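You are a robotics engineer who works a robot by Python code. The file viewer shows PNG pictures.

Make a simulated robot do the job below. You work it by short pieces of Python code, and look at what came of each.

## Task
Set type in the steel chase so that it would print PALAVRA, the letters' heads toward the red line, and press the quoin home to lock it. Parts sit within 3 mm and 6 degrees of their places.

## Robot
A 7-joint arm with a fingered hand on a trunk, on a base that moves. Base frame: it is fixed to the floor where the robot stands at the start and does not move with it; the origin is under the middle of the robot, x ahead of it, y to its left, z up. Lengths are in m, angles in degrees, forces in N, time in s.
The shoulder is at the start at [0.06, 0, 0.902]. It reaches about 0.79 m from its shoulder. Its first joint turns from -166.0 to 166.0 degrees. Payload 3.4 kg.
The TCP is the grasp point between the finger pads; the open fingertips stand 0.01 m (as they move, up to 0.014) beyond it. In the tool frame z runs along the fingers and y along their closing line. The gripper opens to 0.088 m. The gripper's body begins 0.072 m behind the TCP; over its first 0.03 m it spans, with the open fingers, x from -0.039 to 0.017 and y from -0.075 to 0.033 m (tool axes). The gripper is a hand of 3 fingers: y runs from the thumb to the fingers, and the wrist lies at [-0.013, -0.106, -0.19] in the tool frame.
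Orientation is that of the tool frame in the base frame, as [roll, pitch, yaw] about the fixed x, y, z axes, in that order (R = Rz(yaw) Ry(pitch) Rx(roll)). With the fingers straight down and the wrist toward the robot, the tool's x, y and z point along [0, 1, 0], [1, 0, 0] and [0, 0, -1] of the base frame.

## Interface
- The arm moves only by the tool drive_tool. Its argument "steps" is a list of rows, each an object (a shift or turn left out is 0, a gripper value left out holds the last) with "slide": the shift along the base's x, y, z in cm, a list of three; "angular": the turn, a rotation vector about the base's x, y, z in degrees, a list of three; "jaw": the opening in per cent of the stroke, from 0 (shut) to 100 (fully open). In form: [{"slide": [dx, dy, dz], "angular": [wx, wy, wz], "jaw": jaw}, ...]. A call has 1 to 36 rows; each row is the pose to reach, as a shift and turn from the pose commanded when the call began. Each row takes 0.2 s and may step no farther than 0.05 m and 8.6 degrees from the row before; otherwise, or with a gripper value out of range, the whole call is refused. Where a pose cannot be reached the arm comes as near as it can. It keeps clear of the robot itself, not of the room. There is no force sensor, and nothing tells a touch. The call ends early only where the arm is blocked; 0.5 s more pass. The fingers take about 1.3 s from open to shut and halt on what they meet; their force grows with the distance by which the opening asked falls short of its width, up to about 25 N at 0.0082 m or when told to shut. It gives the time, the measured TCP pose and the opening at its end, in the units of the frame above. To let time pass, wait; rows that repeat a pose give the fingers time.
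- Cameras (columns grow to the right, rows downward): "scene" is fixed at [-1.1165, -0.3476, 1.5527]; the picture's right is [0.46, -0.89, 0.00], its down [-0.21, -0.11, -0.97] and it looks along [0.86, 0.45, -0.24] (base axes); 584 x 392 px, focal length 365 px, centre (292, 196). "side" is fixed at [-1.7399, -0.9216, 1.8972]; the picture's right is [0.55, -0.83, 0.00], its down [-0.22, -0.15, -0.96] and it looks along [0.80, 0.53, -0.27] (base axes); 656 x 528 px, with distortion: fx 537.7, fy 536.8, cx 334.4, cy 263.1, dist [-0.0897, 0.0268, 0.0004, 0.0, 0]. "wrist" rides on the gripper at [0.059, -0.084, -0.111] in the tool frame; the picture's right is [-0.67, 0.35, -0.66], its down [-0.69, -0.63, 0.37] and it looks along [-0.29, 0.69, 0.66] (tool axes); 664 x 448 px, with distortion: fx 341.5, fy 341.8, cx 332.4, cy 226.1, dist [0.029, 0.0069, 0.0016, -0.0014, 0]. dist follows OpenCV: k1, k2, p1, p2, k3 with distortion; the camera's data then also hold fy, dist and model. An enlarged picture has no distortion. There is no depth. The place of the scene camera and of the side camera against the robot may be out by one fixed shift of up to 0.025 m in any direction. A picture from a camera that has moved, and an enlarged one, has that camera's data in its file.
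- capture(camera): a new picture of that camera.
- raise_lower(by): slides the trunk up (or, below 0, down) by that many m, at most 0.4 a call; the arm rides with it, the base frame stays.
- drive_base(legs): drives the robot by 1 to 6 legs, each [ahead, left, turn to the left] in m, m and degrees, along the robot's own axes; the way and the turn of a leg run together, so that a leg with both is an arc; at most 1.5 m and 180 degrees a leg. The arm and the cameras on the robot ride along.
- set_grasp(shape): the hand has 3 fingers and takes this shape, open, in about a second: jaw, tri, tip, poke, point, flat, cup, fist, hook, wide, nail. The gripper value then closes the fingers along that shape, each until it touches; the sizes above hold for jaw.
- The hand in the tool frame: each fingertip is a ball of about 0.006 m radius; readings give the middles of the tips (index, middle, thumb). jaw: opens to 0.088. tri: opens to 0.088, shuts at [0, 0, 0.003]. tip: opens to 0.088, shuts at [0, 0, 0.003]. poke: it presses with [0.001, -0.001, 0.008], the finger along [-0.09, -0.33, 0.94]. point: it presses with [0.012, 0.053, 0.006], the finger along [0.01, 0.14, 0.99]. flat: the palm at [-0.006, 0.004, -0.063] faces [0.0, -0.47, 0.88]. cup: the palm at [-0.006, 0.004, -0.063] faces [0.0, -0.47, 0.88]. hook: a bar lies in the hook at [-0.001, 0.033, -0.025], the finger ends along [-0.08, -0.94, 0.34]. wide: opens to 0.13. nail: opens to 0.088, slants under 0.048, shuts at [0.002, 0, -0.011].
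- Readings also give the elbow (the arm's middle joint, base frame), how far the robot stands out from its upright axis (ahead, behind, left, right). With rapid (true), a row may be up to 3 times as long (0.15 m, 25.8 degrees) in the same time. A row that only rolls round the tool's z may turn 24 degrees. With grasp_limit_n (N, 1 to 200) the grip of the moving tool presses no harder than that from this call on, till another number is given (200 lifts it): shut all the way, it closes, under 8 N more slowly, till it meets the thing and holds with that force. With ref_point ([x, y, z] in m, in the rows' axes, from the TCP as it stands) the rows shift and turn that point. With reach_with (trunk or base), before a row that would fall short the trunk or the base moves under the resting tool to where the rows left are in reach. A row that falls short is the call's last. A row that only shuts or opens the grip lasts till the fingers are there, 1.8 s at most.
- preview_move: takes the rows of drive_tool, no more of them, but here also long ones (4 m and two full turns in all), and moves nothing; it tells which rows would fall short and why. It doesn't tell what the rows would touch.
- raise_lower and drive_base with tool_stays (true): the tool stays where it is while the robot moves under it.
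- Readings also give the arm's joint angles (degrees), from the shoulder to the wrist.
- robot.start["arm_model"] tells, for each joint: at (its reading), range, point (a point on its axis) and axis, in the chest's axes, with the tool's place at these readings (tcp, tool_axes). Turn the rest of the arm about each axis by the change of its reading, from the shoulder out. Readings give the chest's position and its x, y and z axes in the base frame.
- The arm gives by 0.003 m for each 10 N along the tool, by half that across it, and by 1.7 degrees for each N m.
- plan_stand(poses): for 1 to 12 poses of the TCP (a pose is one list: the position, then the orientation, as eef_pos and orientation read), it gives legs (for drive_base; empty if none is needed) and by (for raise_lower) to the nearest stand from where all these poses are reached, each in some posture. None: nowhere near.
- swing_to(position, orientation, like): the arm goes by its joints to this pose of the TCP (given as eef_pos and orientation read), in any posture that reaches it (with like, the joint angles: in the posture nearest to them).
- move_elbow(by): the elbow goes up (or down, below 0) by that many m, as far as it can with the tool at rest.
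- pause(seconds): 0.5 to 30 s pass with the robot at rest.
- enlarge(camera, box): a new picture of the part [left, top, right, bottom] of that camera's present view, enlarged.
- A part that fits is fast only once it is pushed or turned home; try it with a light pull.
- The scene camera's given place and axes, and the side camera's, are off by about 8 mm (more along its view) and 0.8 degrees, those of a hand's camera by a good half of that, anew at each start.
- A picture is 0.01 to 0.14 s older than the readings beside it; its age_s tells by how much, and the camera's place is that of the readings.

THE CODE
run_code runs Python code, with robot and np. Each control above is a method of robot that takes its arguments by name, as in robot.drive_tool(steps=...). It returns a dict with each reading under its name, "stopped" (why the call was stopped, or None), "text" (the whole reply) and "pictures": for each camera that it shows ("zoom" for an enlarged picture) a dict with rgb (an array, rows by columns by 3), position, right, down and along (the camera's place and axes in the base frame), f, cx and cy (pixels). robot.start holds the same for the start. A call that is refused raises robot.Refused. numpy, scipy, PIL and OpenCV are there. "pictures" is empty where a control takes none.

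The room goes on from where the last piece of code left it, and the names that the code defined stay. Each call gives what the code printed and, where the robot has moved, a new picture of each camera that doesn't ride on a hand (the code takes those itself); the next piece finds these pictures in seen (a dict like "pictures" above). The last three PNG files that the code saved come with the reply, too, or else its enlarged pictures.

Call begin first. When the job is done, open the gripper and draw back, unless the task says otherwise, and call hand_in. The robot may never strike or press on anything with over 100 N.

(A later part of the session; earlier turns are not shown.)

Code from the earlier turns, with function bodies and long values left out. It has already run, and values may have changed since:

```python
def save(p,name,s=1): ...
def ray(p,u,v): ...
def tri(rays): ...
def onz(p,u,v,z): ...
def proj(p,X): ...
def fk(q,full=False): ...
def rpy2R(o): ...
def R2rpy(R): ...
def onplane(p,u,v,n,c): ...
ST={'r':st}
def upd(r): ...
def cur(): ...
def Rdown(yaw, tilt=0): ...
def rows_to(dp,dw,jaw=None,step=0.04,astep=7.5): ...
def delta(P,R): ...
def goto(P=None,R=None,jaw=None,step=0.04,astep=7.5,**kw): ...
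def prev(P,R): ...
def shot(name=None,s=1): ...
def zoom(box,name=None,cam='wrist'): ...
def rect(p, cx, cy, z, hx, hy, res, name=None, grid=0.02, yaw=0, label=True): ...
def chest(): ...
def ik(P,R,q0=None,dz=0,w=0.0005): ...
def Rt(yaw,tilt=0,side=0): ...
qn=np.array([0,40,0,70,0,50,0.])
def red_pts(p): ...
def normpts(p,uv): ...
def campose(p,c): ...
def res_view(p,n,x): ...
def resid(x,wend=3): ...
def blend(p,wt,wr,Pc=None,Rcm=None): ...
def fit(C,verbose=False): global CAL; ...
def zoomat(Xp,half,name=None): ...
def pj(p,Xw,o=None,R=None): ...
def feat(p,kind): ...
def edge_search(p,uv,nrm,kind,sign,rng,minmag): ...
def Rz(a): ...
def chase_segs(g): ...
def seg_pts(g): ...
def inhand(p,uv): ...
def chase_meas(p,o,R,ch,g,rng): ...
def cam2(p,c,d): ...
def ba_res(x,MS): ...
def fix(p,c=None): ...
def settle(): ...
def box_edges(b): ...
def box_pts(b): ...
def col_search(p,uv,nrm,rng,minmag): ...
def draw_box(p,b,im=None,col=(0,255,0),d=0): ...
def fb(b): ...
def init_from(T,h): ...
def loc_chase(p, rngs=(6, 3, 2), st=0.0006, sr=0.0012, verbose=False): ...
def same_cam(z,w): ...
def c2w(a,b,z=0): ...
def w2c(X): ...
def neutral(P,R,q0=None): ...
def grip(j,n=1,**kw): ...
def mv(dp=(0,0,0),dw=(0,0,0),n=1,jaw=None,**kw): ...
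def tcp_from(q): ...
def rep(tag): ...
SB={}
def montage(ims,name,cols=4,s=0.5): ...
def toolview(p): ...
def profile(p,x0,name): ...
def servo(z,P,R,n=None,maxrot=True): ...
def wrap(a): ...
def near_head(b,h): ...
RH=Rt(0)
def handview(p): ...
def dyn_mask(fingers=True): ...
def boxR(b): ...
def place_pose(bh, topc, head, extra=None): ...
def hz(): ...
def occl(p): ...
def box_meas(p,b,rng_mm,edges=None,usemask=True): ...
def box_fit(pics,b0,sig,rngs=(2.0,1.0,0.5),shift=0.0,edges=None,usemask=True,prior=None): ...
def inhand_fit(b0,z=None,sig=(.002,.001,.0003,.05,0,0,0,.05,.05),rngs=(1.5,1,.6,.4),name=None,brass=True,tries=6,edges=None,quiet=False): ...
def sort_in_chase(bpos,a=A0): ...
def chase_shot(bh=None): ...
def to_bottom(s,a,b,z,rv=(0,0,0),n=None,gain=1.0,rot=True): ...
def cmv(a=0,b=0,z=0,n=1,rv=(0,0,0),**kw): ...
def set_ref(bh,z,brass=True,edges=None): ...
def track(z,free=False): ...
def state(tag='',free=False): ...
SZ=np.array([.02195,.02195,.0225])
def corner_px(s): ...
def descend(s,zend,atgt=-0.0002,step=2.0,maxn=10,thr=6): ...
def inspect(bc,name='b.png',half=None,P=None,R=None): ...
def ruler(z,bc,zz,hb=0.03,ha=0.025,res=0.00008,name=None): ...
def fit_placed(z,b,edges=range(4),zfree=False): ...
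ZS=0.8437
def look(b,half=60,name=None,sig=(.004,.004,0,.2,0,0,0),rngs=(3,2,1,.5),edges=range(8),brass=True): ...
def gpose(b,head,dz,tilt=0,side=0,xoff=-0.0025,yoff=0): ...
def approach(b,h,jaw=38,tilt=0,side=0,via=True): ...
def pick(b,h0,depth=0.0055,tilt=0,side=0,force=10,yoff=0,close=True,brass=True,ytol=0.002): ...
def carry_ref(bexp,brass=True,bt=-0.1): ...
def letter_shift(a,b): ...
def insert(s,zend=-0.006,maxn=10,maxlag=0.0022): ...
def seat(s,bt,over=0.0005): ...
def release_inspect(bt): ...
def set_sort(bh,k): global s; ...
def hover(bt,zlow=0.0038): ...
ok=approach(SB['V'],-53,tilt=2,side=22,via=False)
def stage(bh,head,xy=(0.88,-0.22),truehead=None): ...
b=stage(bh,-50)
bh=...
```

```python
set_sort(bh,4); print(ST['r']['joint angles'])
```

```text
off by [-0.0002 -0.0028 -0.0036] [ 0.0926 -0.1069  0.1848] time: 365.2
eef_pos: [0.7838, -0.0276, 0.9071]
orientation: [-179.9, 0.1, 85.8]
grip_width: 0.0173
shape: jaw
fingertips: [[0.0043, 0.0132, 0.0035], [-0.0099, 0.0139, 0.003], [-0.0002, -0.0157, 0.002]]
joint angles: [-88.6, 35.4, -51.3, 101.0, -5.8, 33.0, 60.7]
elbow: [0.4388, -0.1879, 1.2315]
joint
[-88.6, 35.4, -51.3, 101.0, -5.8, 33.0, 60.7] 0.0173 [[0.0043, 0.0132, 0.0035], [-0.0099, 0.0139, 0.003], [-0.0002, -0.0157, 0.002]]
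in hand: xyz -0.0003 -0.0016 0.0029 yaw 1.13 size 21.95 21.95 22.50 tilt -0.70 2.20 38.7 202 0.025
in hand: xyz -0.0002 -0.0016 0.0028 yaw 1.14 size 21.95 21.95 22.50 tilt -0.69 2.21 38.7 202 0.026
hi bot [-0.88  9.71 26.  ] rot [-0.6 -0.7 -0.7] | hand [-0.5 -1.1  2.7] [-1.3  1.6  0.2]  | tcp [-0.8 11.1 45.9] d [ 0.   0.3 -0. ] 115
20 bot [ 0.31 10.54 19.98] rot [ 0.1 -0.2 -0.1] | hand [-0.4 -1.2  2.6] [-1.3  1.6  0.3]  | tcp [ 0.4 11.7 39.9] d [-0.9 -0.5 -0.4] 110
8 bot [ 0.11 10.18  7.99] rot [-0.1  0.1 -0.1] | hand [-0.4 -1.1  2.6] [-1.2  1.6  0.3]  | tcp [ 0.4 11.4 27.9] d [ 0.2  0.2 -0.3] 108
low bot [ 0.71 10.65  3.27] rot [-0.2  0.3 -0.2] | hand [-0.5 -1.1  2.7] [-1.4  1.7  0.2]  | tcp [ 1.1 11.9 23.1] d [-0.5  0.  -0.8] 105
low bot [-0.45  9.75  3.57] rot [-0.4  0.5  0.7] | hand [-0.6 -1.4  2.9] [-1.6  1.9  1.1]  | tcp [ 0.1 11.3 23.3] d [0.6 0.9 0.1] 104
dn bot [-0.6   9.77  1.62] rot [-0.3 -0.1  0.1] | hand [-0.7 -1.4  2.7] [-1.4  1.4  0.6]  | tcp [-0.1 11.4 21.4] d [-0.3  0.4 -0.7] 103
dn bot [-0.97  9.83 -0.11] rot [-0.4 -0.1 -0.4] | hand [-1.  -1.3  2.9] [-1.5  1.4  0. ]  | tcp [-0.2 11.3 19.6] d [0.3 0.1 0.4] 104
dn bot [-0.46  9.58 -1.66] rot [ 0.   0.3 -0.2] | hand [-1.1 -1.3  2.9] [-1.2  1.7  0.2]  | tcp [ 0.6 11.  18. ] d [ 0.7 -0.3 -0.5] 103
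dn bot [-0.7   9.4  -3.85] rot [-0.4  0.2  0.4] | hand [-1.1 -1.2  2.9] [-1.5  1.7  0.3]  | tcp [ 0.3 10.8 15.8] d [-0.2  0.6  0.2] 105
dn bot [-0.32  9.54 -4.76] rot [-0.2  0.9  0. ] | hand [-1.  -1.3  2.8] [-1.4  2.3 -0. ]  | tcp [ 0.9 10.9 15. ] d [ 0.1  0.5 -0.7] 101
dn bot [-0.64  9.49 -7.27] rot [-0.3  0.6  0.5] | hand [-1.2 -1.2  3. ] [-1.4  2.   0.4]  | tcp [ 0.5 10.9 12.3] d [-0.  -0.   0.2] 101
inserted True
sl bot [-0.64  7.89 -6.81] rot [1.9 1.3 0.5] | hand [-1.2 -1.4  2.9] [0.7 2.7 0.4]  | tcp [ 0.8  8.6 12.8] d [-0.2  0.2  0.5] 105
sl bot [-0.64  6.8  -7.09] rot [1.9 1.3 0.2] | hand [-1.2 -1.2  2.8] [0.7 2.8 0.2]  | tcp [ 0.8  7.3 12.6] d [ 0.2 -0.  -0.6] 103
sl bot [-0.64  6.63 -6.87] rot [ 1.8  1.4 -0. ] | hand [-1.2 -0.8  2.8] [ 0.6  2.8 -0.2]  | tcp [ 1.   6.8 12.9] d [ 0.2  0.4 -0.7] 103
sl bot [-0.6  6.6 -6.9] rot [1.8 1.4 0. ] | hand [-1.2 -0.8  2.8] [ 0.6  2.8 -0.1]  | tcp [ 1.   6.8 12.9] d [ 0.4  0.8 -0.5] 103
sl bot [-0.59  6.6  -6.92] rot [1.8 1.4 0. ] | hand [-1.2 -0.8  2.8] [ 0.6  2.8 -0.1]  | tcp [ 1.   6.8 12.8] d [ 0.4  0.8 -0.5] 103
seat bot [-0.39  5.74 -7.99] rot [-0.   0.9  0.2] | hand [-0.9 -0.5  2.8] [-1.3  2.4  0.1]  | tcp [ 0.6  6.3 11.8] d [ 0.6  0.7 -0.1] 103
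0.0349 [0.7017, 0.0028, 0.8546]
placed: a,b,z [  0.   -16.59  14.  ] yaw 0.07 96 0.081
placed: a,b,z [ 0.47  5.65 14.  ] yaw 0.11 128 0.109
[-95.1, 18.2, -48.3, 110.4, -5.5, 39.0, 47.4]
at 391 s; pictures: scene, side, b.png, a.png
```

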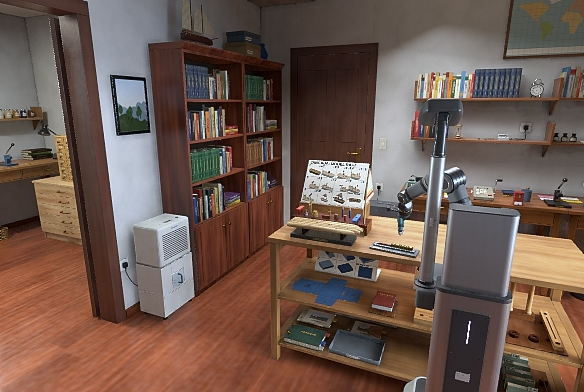

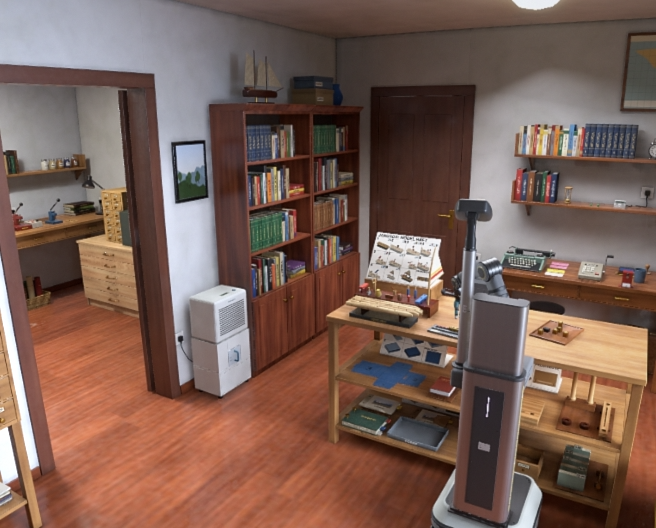

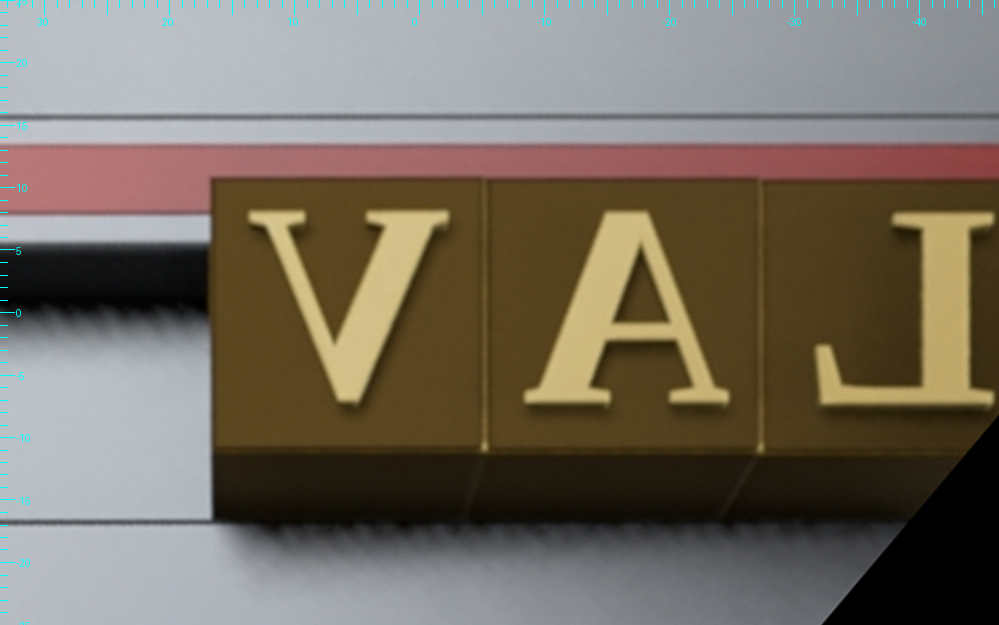

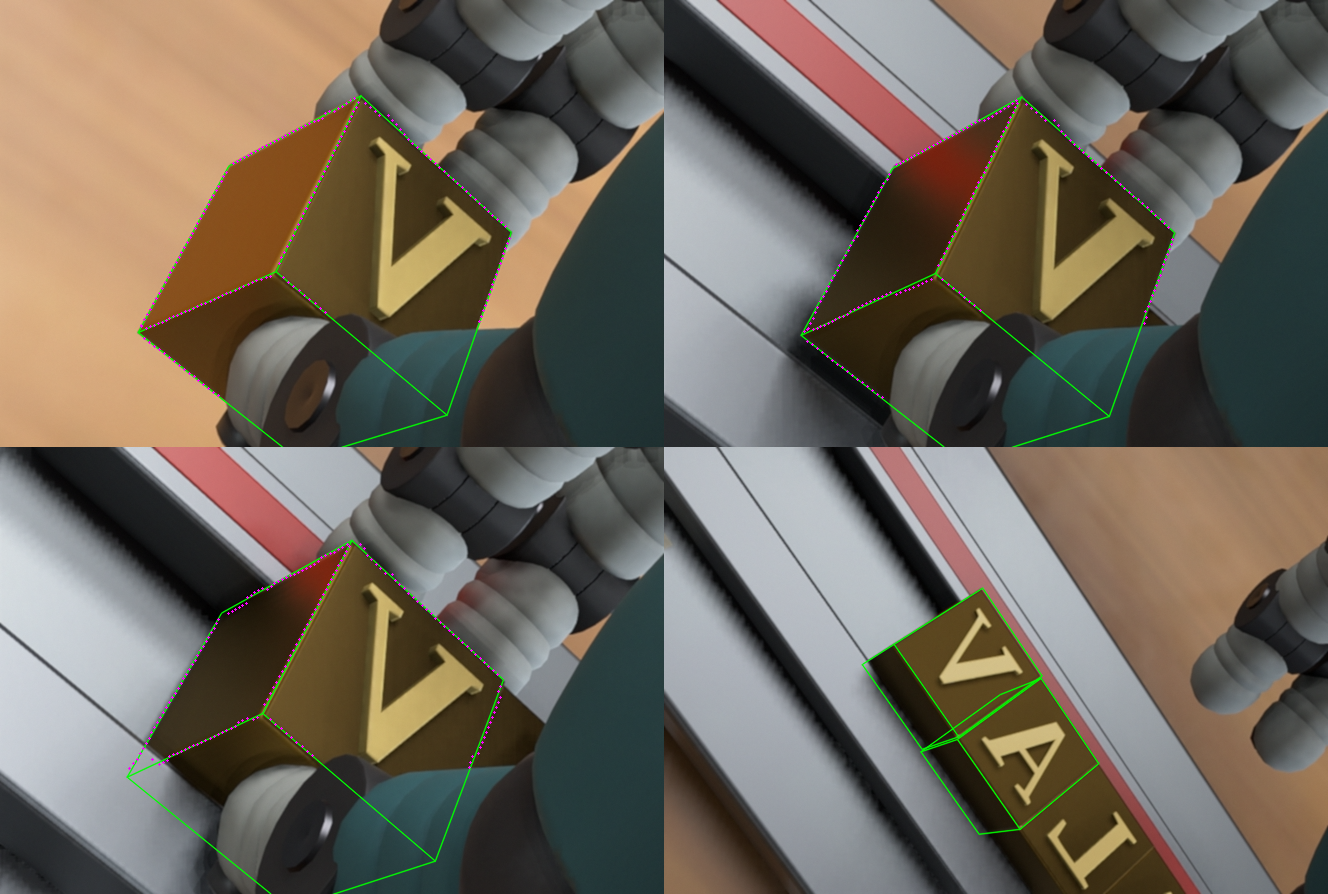

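```python
def seat(s,bt,over=0.0004):
    ov=[]; off0=s['bot']-w2c(s['p']); h0=s['bh'].copy(); total=0; cap=(s['bot'][1]-bt)*1000+1.8
    for k in range(5):
        free=w2c(s['p'])+off0; rem=(bt-over)-free[1]
        if rem>-0.0003 or s['bh'][1]-h0[1]>0.0008 or total>=cap-0.2: break
        db=max(rem*1000,-3.0,total-cap); total-=db
        cmv(b=db,z=np.clip((-0.0068-free[2])*600,-1,1),n=2 if rem<-0.002 else 1); settle(); s=state('sl'); ov.append(s['z']['ov'])
    for k in range(2):
        free=w2c(s['p'])+off0
        if free[2]<-0.0076: break
        cmv(z=max((-0.0084-free[2])*1000,-2)); settle(); s=state('seat'); ov.append(s['z']['ov'])
    return s,ov
bh=None
if approach(SB['R'],12.5,tilt=9): bh=pick(SB['R'],12.5,depth=0.0075,tilt=9)
```

```text
off by [-0.0004 -0.0006  0.003 ] [ 0.0218 -0.2992  0.1423] time: 393.1
eef_pos: [0.8504, -0.2794, 0.922]
orientation: [-179.7, 0.0, 94.1]
grip_width: 0.0348
shape: jaw
fingertips: [[0.005, 0.0232, 0.0045], [-0.0096, 0.0224, 0.002], [0.0011, -0.0238, 0.0015]]
joint angles: [-44.6, 10.5, -40.6, 121.6, 12.3, 14.1, -4.5]
elbow: [0.4861, -0.3194, 1.2829]
joints 
off by [0.003  0.0003 0.001 ] [-0.1952 -0.0434 -0.1337] time: 395.5
eef_pos: [1.0992, -0.4491, 0.9112]
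orientation: [171.0, -0.2, 102.6]
grip_width: 0.0348
shape: jaw
fingertips: [[0.005, 0.0232, 0.0045], [-0.0096, 0.0224, 0.002], [0.0011, -0.0238, 0.0015]]
joint angles: [13.6, 68.7, -14.0, 30.5, 44.1, 43.9, -44.6]
elbow: [0.6717, -0.4096, 1.0967]
joints
[14.0, 72.5, -13.7, 26.9, 44.0, 43.3, -44.3] 0.0348
xyz 1.1044 -0.4517 0.8492 yaw 101.75 size 21.95 21.95 22.50 201 0.072 in tool mm [-2.7 -7.2 43.1]
xyz 1.1044 -0.4521 0.8492 yaw 101.00 size 21.95 21.95 22.50 158 0.096 in tool mm [-2.9 -3.3 15.8]
xyz 1.1042 -0.4519 0.8492 yaw 100.92 size 21.95 21.95 22.50 186 0.109 in tool mm [-1.6  0.7 -2. ]
xyz 1.1039 -0.4511 0.8492 yaw 101.28 size 21.95 21.95 22.50 164 0.102 in tool mm [-2.7  1.2 -5.1]
grasp error [-0.2 -0.  -0.7]
0.0186 [[0.0052, 0.0134, 0.0032], [-0.0083, 0.0138, 0.0029], [-0.0001, -0.0174, 0.0017]]
0.0187 [[0.0053, 0.0133, 0.0028], [-0.0083, 0.0138, 0.0029], [-0.0001, -0.0174, 0.0017]]
expected xyz 0.0012 -0.0027 0.0051 yaw 0.31 size 21.95 21.95 22.50 tilt -0.31 8.78
at 405 s; pictures: scene, side, a.png
```

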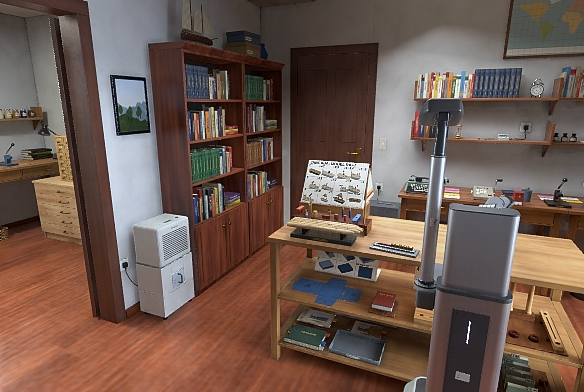

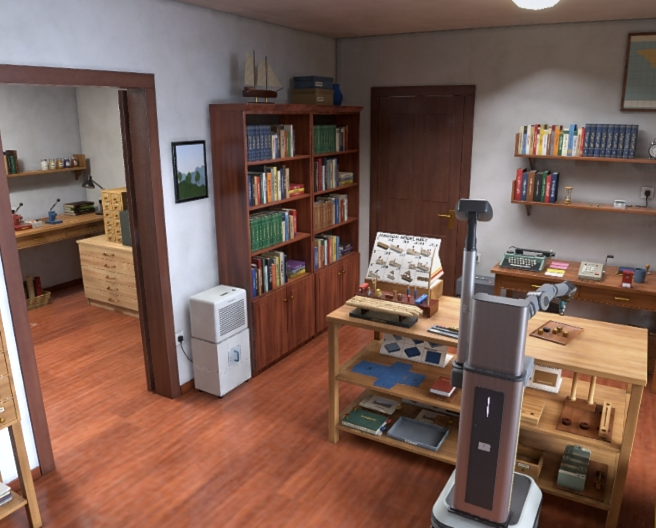

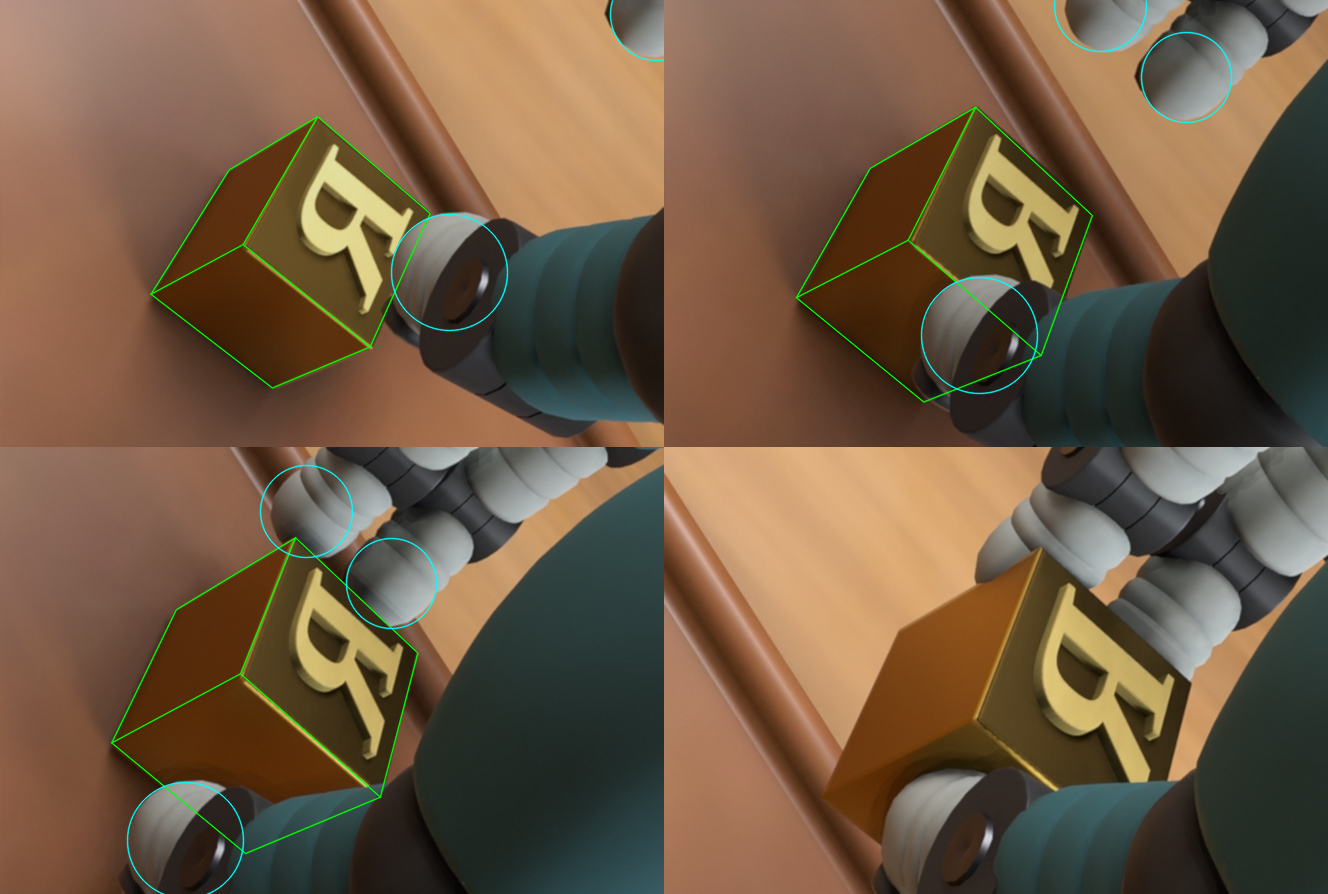

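```python
b=stage(bh,-45,truehead=45); bh=None
if b is not None and approach(b,45,via=False): bh=pick(b,45)
```

```text
[-82.8, 69.5, -83.1, 98.9, 35.4, 46.3, 52.9] 0.0186
in hand: xyz -0.0006 -0.0027 0.0052 yaw 1.25 size 21.95 21.95 22.50 tilt 0.28 7.71 36.8 201 0.025
top z 0.8515
top z 0.8446
top z 0.8442
xyz 0.8795 -0.2199 0.8437 yaw 45.72 size 21.95 21.95 22.50 182 0.078 in tool mm [-3.6 -5.9 33.8]
[-1.0, 24.8, 3.2, 105.9, 49.3, 28.0, -78.4] 0.0337
xyz 0.8796 -0.2204 0.8437 yaw 44.94 size 21.95 21.95 22.50 214 0.071 in tool mm [-1.1 -0.2 43.3]
xyz 0.8791 -0.2204 0.8437 yaw 44.57 size 21.95 21.95 22.50 175 0.048 in tool mm [-3.1  0.5 17.3]
xyz 0.8796 -0.2203 0.8437 yaw 45.46 size 21.95 21.95 22.50 147 0.105 in tool mm [-2.5 -0.9 -3.5]
grasp error [ 0.  -0.9 -1. ]
0.0181 [[0.0041, 0.0138, 0.0028], [-0.0108, 0.0144, 0.0027], [0.0011, -0.0144, 0.0018]]
0.0178 [[0.0041, 0.0138, 0.0028], [-0.0089, 0.0145, 0.0032], [0.0014, -0.0165, 0.0024]]
expected xyz -0.0009 -0.0025 0.0035 yaw 0.86 size 21.95 21.95 22.50 tilt 0.16 0.19
at 428 s; pictures: scene, side, b.png, a.png
```

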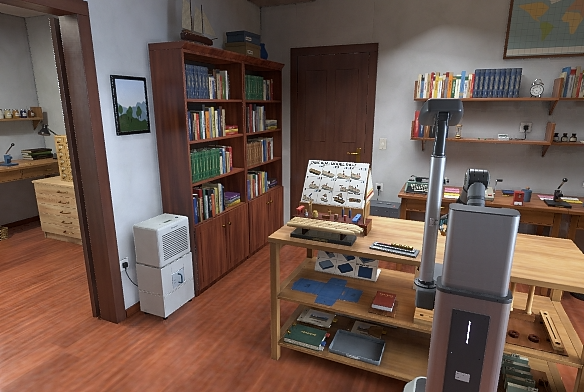

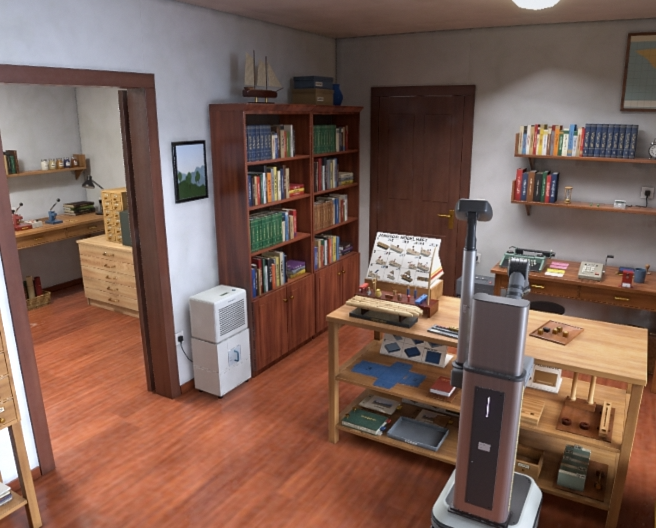

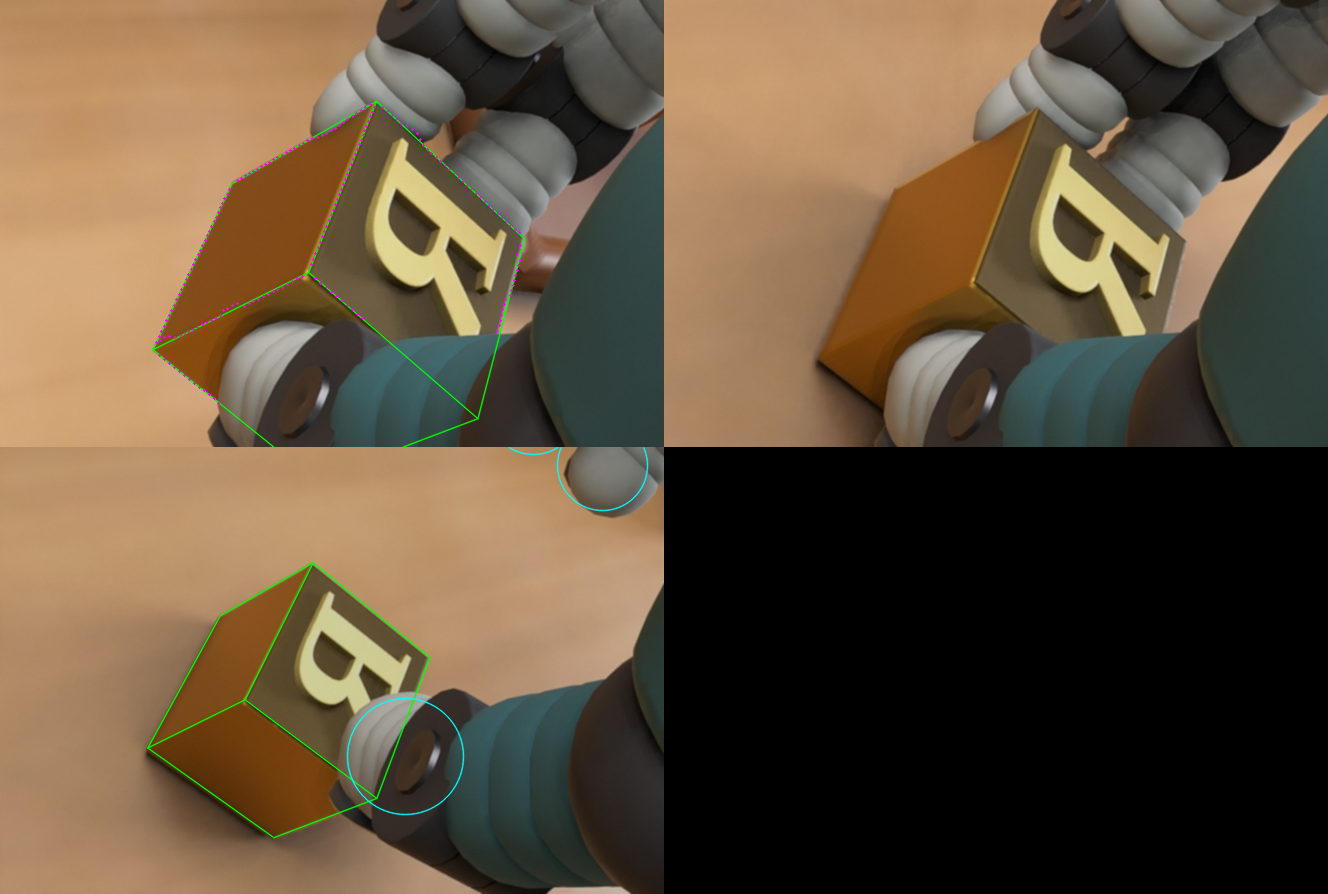

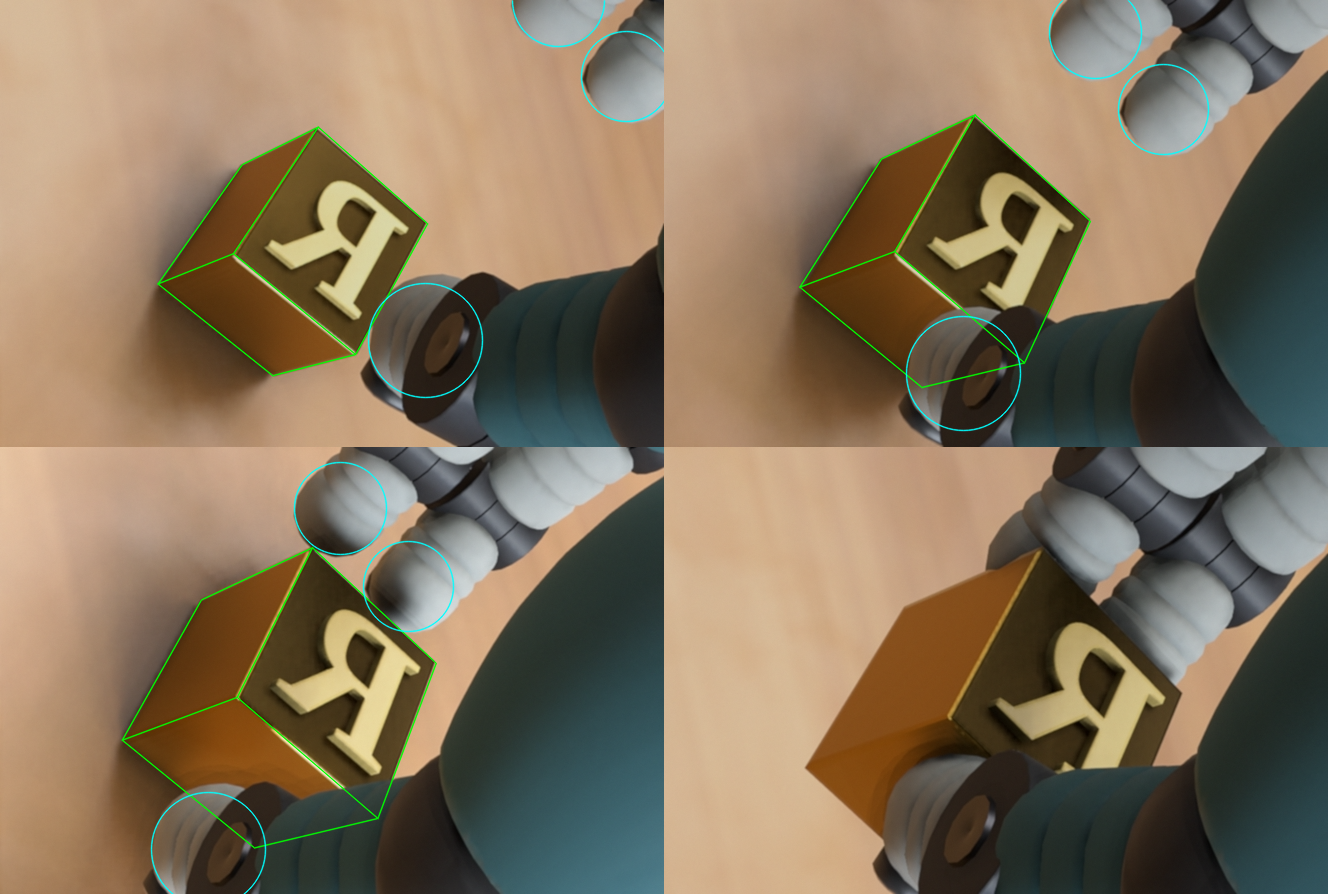

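```python
set_sort(bh,5); print(ST['r']['joint angles'])
```

```text
off by [ 0.0014 -0.0028  0.0005] [ 0.0589  0.1286 -0.2574] time: 429.8
eef_pos: [0.8486, -0.2772, 0.9195]
orientation: [179.9, 0.1, 110.5]
grip_width: 0.0179
shape: jaw
fingertips: [[0.0041, 0.0138, 0.0028], [-0.0089, 0.0145, 0.0032], [0.0014, -0.0165, 0.0024]]
joint angles: [-8.1, 8.9, -7.1, 121.2, 37.0, 17.1, -47.7]
elbow: [0.4928, -0.3461, 1.2874]
joints
off by [0.0018 0.0034 0.002 ] [-0.3063 -0.0785  0.0844] time: 432.3
eef_pos: [0.7834, -0.0118, 0.9015]
orientation: [-179.9, -0.3, 85.9]
grip_width: 0.0177
shape: jaw
fingertips: [[0.0041, 0.0138, 0.0028], [-0.0098, 0.0149, 0.0032], [0.0002, -0.0157, 0.0029]]
joint angles: [-84.8, 36.3, -45.8, 97.6, -9.5, 34.3, 64.9]
elbow: [0.4478, -0.1869, 1.2268]
join
[-84.8, 36.3, -45.8, 97.6, -9.5, 34.3, 64.9] 0.0177 [[0.0041, 0.0138, 0.0028], [-0.0098, 0.0149, 0.0032], [0.0002, -0.0157, 0.0029]]
in hand: xyz -0.0004 -0.0032 0.0029 yaw -0.82 size 21.95 21.95 22.50 tilt 1.38 1.78 38.2 197 0.029
in hand: xyz -0.0003 -0.0032 0.0028 yaw -0.82 size 21.95 21.95 22.50 tilt 1.40 1.79 38.2 197 0.027
off by [-0.0024 -0.0022 -0.0018] [-0.015  -0.2899  0.2867] time: 434.3
eef_pos: [0.7056, 0.0378, 0.893]
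orientation: [178.5, 1.4, 86.5]
grip_width: 0.0162
shape: jaw
fingertips: [[0.0041, 0.0138, 0.0028], [-0.01, 0.0126, 0.0032], [-0.0005, -0.0162, 0.0035]]
joint angles: [-98.9, 39.9, -47.8, 96.6, -11.9, 41.0, 77.2]
elbow: [0.4034, -0.1745, 1.2146]
joints a
hi bot [ 2.11 36.01 29.22] rot [-0.1 -0.6 -0.6] | hand [-1.  -2.7  2.7] [ 1.4  0.9 -1.3]  | tcp [ 2.7 38.7 49. ] d [ 0.8  0.6 -0.4] 99
20 bot [ 0.2  33.55 20.88] rot [-0.6 -0.7 -0.1] | hand [-1.  -2.6  2.7] [ 1.   0.9 -1.3]  | tcp [ 0.6 36.3 40.6] d [0.2 0.5 0.1] 98
8 bot [-0.12 32.47  7.4 ] rot [-0.1  0.1  0.4] | hand [-1.  -2.6  2.7] [ 0.9  0.7 -1.3]  | tcp [ 0.6 35.  27.2] d [-0.1  0.7 -0.5] 97
low bot [-0.85 33.4   3.83] rot [ 0.5  0.7 -1.2] | hand [-1.3 -1.8  3. ] [ 1.5  1.2 -2.3]  | tcp [ 0.4 35.  23.3] d [ 0.6  0.4 -1.1] 95
low bot [-0.06 32.22  3.81] rot [ 0.4  0.2 -1.2] | hand [-1.1 -2.1  2.8] [ 1.4  0.8 -2.4]  | tcp [ 0.9 34.1 23.5] d [-0.2  0.4  0.3] 97
dn bot [ 0.33 31.33  2.07] rot [ 0.3  0.2 -1.4] | hand [-1.1 -2.   2.8] [ 1.3  0.7 -2.6]  | tcp [ 1.2 33.2 21.7] d [-0.   0.2 -0.3] 95
dn bot [ 0.03 31.84  0.58] rot [ 0.2  0.1 -1.3] | hand [-1.  -2.1  2.7] [ 1.3  0.7 -2.5]  | tcp [ 0.8 33.8 20.4] d [-0.2  0.5 -0.3] 94
dn bot [-0.71 32.44 -1.23] rot [ 0.3  0.3 -1.2] | hand [-1.2 -2.   2.9] [ 1.3  0.8 -2.4]  | tcp [ 0.3 34.3 18.3] d [ 0.1 -0.3 -0.2] 94
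dn bot [-0.58 31.43 -3.42] rot [-0.2  1.  -0.6] | hand [-1.1 -2.   2.9] [ 0.8  1.6 -1.8]  | tcp [ 0.6 33.5 16.1] d [-0.6  0.6 -0.4] 93
dn bot [-1.12 32.14 -5.61] rot [ 0.1  1.  -0.4] | hand [-1.2 -1.9  3.1] [ 1.1  1.6 -1.6]  | tcp [ 0.2 34.  13.8] d [0.2 1.2 0. ] 91
dn bot [-0.79 31.79 -8.38] rot [-0.1  1.  -0.3] | hand [-0.9 -2.1  2.9] [ 0.9  1.6 -1.5]  | tcp [ 0.2 33.9 11.2] d [-0.9 -0.4 -0.2] 91
inserted True
sl bot [-0.6  28.75 -7.17] rot [-0.1  1.  -1.2] | hand [-1.  -1.9  2.8] [ 1.   1.6 -2.4]  | tcp [ 0.5 30.6 12.6] d [-0.5  0.6 -0.6] 93
sl bot [-0.65 28.47 -6.93] rot [ 0.3  1.3 -1.2] | hand [-1.1 -1.6  2.8] [ 1.4  1.9 -2.4]  | tcp [ 0.7 29.9 12.7] d [0.1 0.5 0.7] 93
sl bot [-0.67 28.36 -6.82] rot [ 0.4  1.4 -1. ] | hand [-1.2 -1.5  2.8] [ 1.5  2.  -2.2]  | tcp [ 0.8 29.7 12.8] d [0.2 0.5 0.7] 91
sl bot [-0.63 28.11 -6.61] rot [ 0.2  1.4 -0.6] | hand [-1.3 -1.4  2.9] [ 1.2  1.9 -1.9]  | tcp [ 0.9 29.4 12.9] d [ 0.9 -0.2 -0.7] 91
seat bot [-0.19 27.81 -8.39] rot [-0.1  1.1 -0.3] | hand [-1.1 -1.5  2.9] [ 0.9  1.7 -1.6]  | tcp [ 1.1 29.3 11.2] d [-0.5  0.2 -0.6] 93
0.0363 [0.705, 0.0266, 0.8544]
off by [ 0.0014  0.0002 -0.004 ] [-0.3326  0.1391 -0.0148] time: 456.2
eef_pos: [0.6868, -0.0048, 0.9325]
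orientation: [-168.2, -0.3, 101.0]
grip_width: 0.0362
shape: jaw
fingertips: [[0.005, 0.0237, 0.0031], [-0.0097, 0.0226, 0.003], [-0.0001, -0.0249, 0.0018]]
joint angles: [-89.0, 19.4, -40.3, 106.2, -7.6, 40.7, 50.4]
elbow: [0.438, -0.2482, 1.2713]
join
placed: a,b,z [ 0.12  5.46 14.  ] yaw -0.08 96 0.058
placed: a,b,z [ 0.45 27.67 14.  ] yaw -0.03 128 0.106
[-89.0, 19.4, -40.3, 106.1, -7.5, 40.8, 50.4]
at 457 s; pictures: scene, side, b.png, a.png
```

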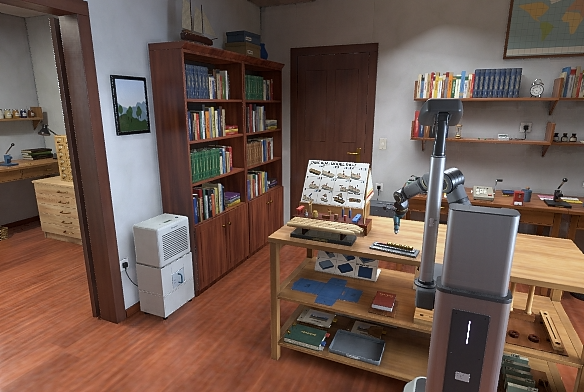

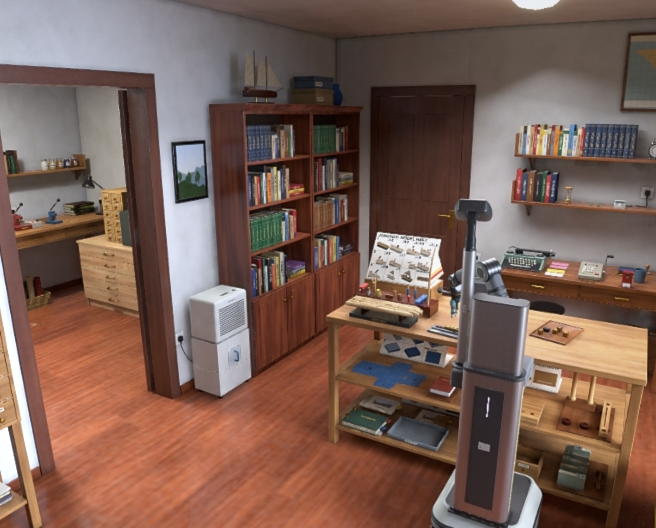

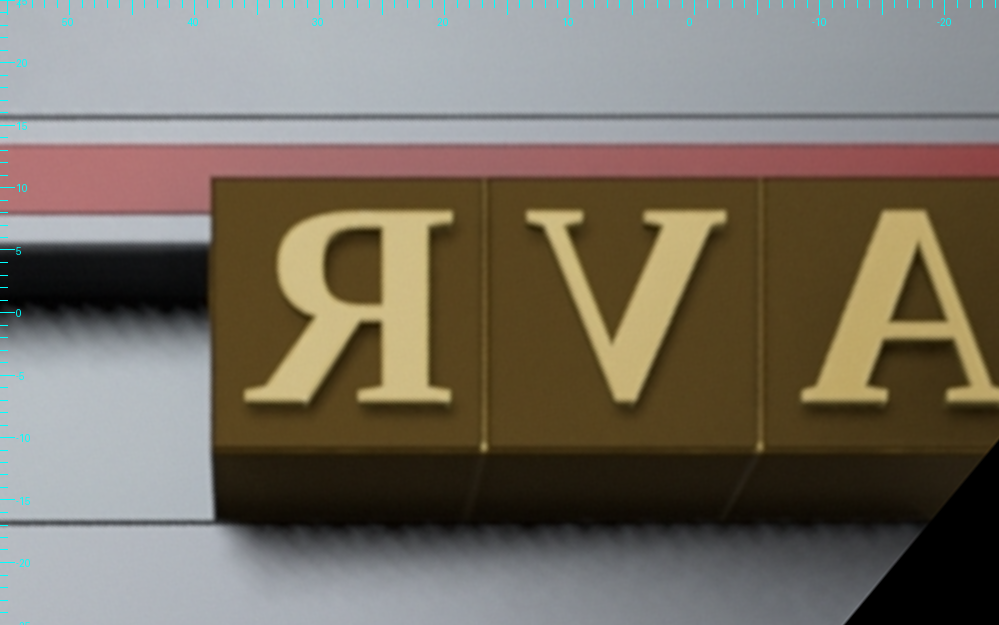

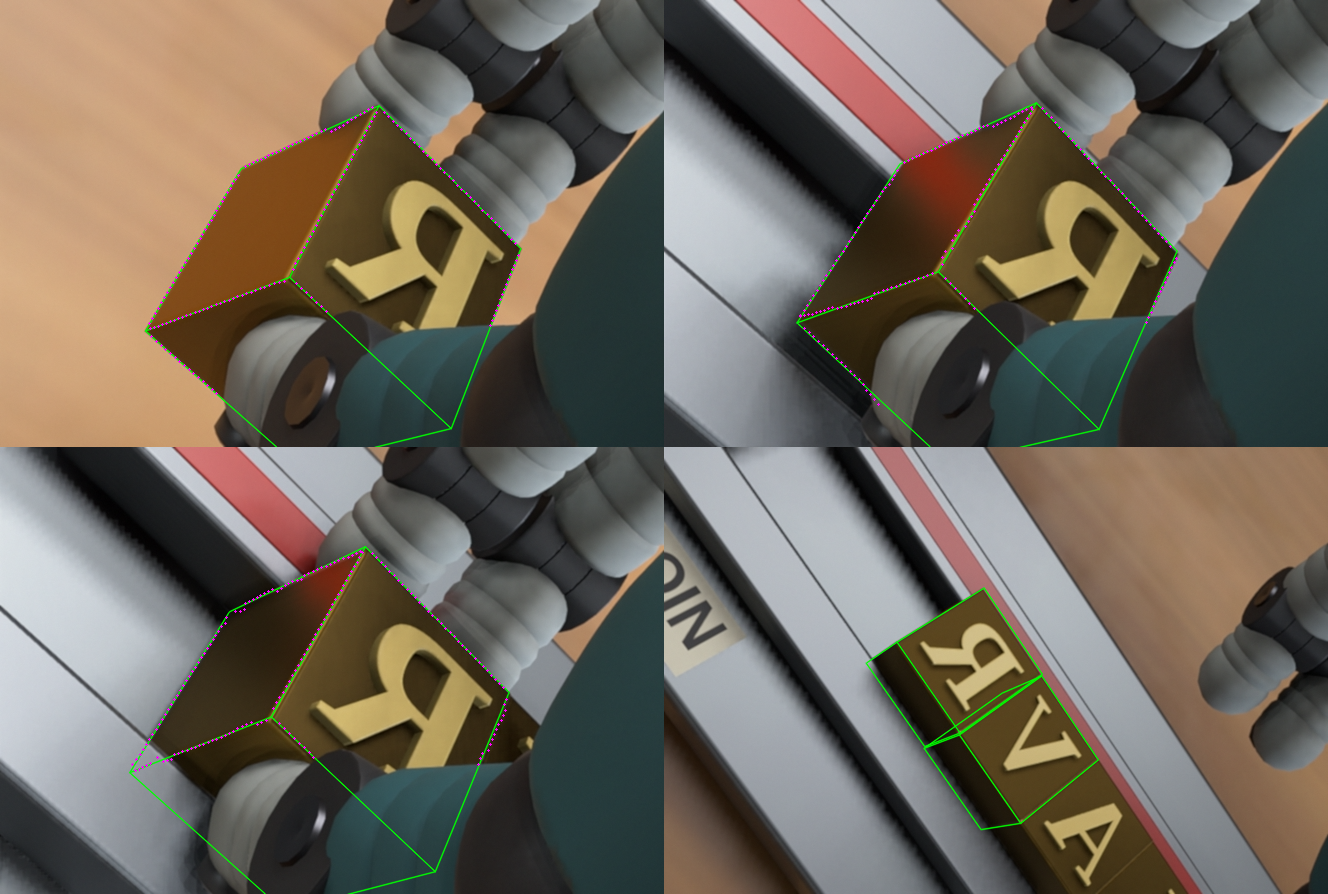

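```python
bh=None; SB['A1'][3]=np.radians(-21)
if approach(SB['A1'],-21,jaw=34): 
    print(ST['r']['fingertips']); bh=pick(SB['A1'],-21,yoff=-0.0012,depth=0.005)
```

```text
off by [-0.004  -0.0006  0.0005] [ 0.3475 -0.2816 -0.107 ] time: 459.3
eef_pos: [0.854, -0.2794, 0.9245]
orientation: [-179.8, 0.4, 77.6]
grip_width: 0.029
shape: jaw
fingertips: [[0.0045, 0.0199, 0.0039], [-0.0085, 0.0206, 0.0035], [-0.0003, -0.0224, 0.0033]]
joint angles: [-61.9, 15.2, -54.6, 119.6, -13.5, 19.0, 39.6]
elbow: [0.4808, -0.2915, 1.277]
joint
off by [0.0009 0.0039 0.0026] [-0.5024  0.0871  0.2996] time: 461.6
eef_pos: [1.0245, -0.4645, 0.9096]
orientation: [-179.9, -0.5, 68.7]
grip_width: 0.029
shape: jaw
fingertips: [[0.0045, 0.0199, 0.0039], [-0.0085, 0.0206, 0.0035], [-0.0003, -0.0224, 0.0033]]
joint angles: [-0.1, 46.7, -21.9, 68.6, 14.1, 30.9, 5.4]
elbow: [0.6325, -0.3548, 1.1864]
joints
[-0.8, 48.3, -21.9, 69.4, 13.7, 28.6, 5.8] 0.029
[[0.0045, 0.0199, 0.0039], [-0.0085, 0.0206, 0.0035], [-0.0003, -0.0224, 0.0033]]
xyz 1.0244 -0.4627 0.8492 yaw -22.32 size 21.95 21.95 22.50 198 0.08 in tool mm [-2.9  0.5 42.8]
xyz 1.0251 -0.4624 0.8492 yaw -20.63 size 21.95 21.95 22.50 154 0.103 in tool mm [-2.7 -1.2 16.1]
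xyz 1.0242 -0.4622 0.8492 yaw -20.52 size 21.95 21.95 22.50 152 0.092 in tool mm [-3.1 -1.1 -1.6]
grasp error [-0.6  0.1  0.4]
0.0178 [[0.0048, 0.0147, 0.0029], [-0.0102, 0.0152, 0.0041], [-0.0003, -0.015, 0.0016]]
0.0173 [[0.0048, 0.0147, 0.0029], [-0.0097, 0.0154, 0.0031], [-0.0003, -0.015, 0.0016]]
expected xyz -0.0011 -0.0031 0.0016 yaw 0.27 size 21.95 21.95 22.50 tilt 0.01 -0.46
at 470 s; pictures: scene, side, a.png
```

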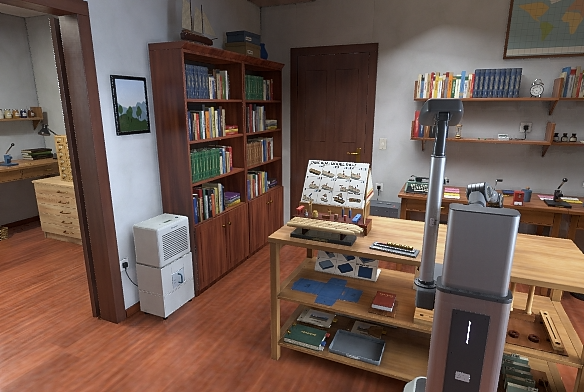

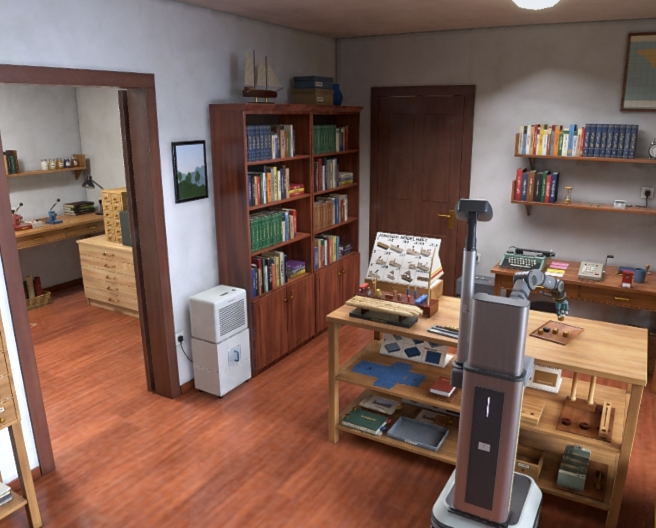

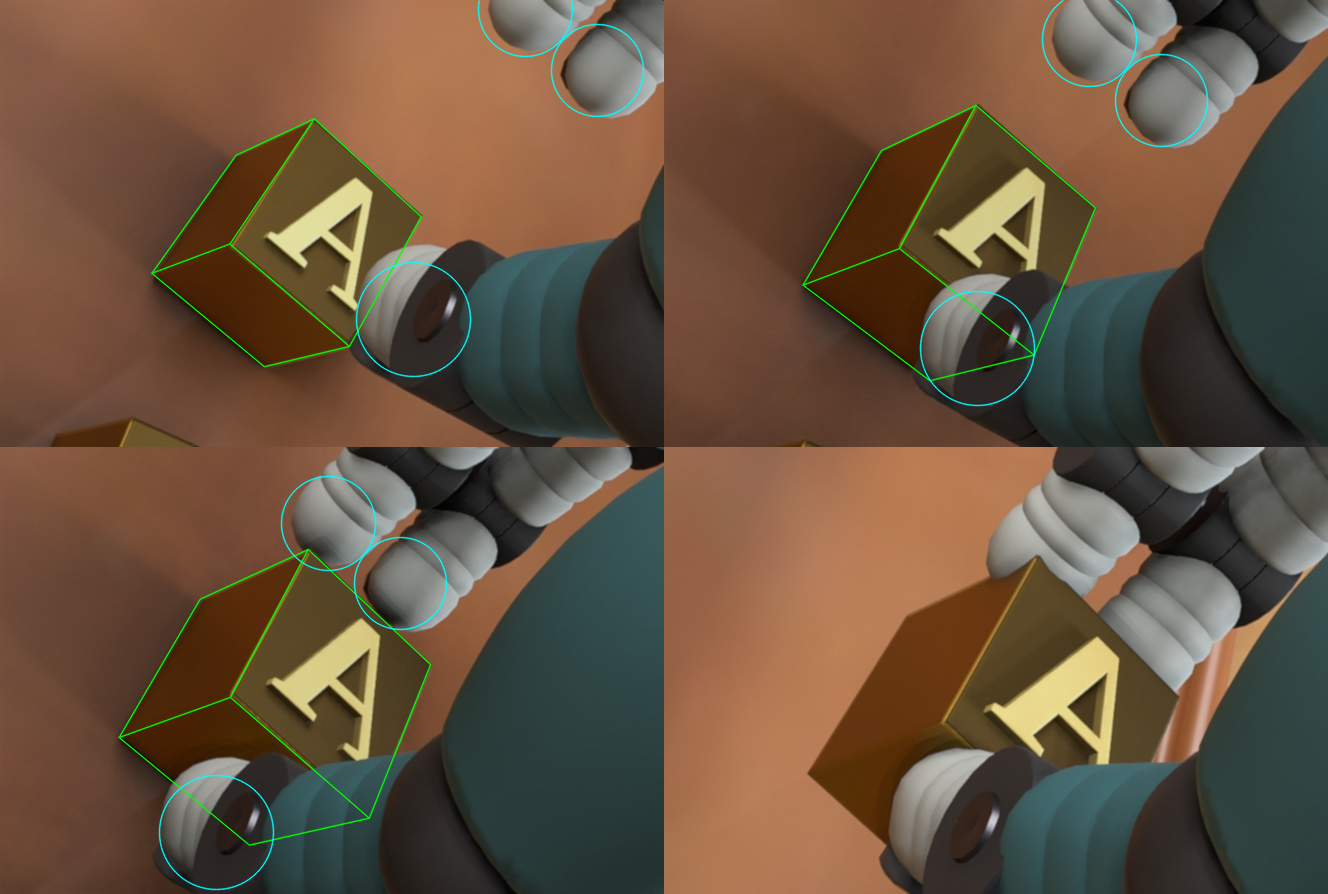

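```python
set_sort(bh,6); print(ST['r']['joint angles'])
w=chase_shot(); z=same_cam(zoomat(c2w(0,0.075,0.0),70),w); ruler(z,0.075,0.0,hb=0.035,name='b.png')
```

```text
[-82.6, 40.3, -43.5, 90.1, -7.3, 38.0, 64.0] 0.0189 [[0.0036, 0.0149, 0.0031], [-0.0106, 0.0136, 0.0027], [-0.0003, -0.015, 0.0016]]
in hand: xyz 0.0002 -0.0038 0.0013 yaw -2.70 size 21.95 21.95 22.50 tilt 1.61 1.41 36.4 194 0.024
in hand: xyz 0.0002 -0.0038 0.0012 yaw -2.71 size 21.95 21.95 22.50 tilt 1.63 1.43 36.9 195 0.027
hi bot [-2.08 55.5  29.24] rot [-0.9 -0.1  0.9] | hand [-0.5 -3.4  1.2] [ 0.7  1.2 -2. ]  | tcp [-2.1 59.2 50.5] d [-0.   0.3 -0.3] 84
20 bot [ 1.16 53.88 17.87] rot [ 0.  -0.2 -0.1] | hand [-0.3 -3.5  1.1] [ 0.7  1.1 -1.9]  | tcp [ 1.  57.3 39.2] d [ 0.8  0.5 -0. ] 80
8 bot [-0.64 55.81  7.68] rot [ 0.3  0.1 -1.3] | hand [-0.2 -3.1  1.1] [ 1.   1.4 -3.1]  | tcp [-0.8 58.8 29.1] d [ 0.2  0.4 -0.7] 80
low bot [ 0.94 54.9   3.53] rot [0.  0.1 0.3] | hand [-0.2 -3.1  1.1] [ 0.9  1.5 -3.2]  | tcp [ 0.8 57.9 24.8] d [ 0.2  0.  -0.7] 77
low bot [ 1.   54.74  4.54] rot [-0.2 -0.7  0.8] | hand [-0.4 -3.2  1. ] [ 0.7  0.7 -2.6]  | tcp [ 0.7 58.  26. ] d [-0.2 -0.2 -0.4] 77
low bot [ 0.1 54.2  3.6] rot [-0.2 -0.8  0.7] | hand [-0.4 -3.1  1. ] [ 0.6  0.6 -2.7]  | tcp [-0.3 57.4 25.1] d [0.3 0.  0.1] 79
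dn bot [-0.06 54.15  1.8 ] rot [-0.2 -0.7  0.8] | hand [-0.4 -3.2  1. ] [ 0.6  0.7 -2.6]  | tcp [-0.4 57.4 23.3] d [ 0.3  0.5 -0.3] 76
dn bot [-0.82 54.83 -0.44] rot [-0.3 -0.5  0.6] | hand [-0.6 -3.   1.2] [ 0.5  0.9 -2.8]  | tcp [-0.9 58.  20.8] d [-0.3  0.1  0.1] 75
dn bot [-0.3  54.52 -2.14] rot [-0.3  0.1  0.1] | hand [-0.6 -3.   1.1] [ 0.6  1.5 -3.3]  | tcp [-0.1 57.7 19.2] d [-0.6  0.4  0. ] 76
dn bot [-0.86 54.47 -3.35] rot [-0.3 -0.   0.3] | hand [-0.8 -2.9  1.3] [ 0.6  1.3 -3.1]  | tcp [-0.5 57.5 17.8] d [ 0.3  0.3 -0.3] 75
dn bot [-0.71 54.65 -6.37] rot [ 0.  -0.3  0.4] | hand [-0.7 -2.9  1.3] [ 0.9  1.1 -3. ]  | tcp [-0.6 57.6 14.8] d [-0.2  0.3 -0.1] 74
inserted True
sl bot [-0.76 52.33 -6.1 ] rot [0.8 0.3 0.8] | hand [-0.6 -3.   1.1] [ 1.6  1.6 -2.6]  | tcp [-0.5 55.  15.3] d [ 0.5  0.6 -0.6] 74
sl bot [-1.1  50.02 -6.51] rot [ 0.1 -0.1  0.2] | hand [-0.6 -2.4  1.4] [ 0.8  1.3 -3.2]  | tcp [-0.9 52.4 14.6] d [ 0.8  0.8 -0.2] 76
seat bot [-0.91 49.85 -7.84] rot [-0.  -0.1  0.1] | hand [-0.2 -2.2  1.3] [ 0.7  1.2 -3.3]  | tcp [-1.1 52.  13.3] d [ 0.4 -0.  -0.3] 75
0.0339 [0.703, 0.0511, 0.8576]
placed: a,b,z [-0.11 27.52 14.  ] yaw 0.17 96 0.071
placed: a,b,z [-0.12 49.72 14.  ] yaw 0.16 128 0.098
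[-86.9, 24.9, -38.6, 99.6, -3.6, 42.9, 48.3]
at 498 s; pictures: scene, side, a.png, b.png
```

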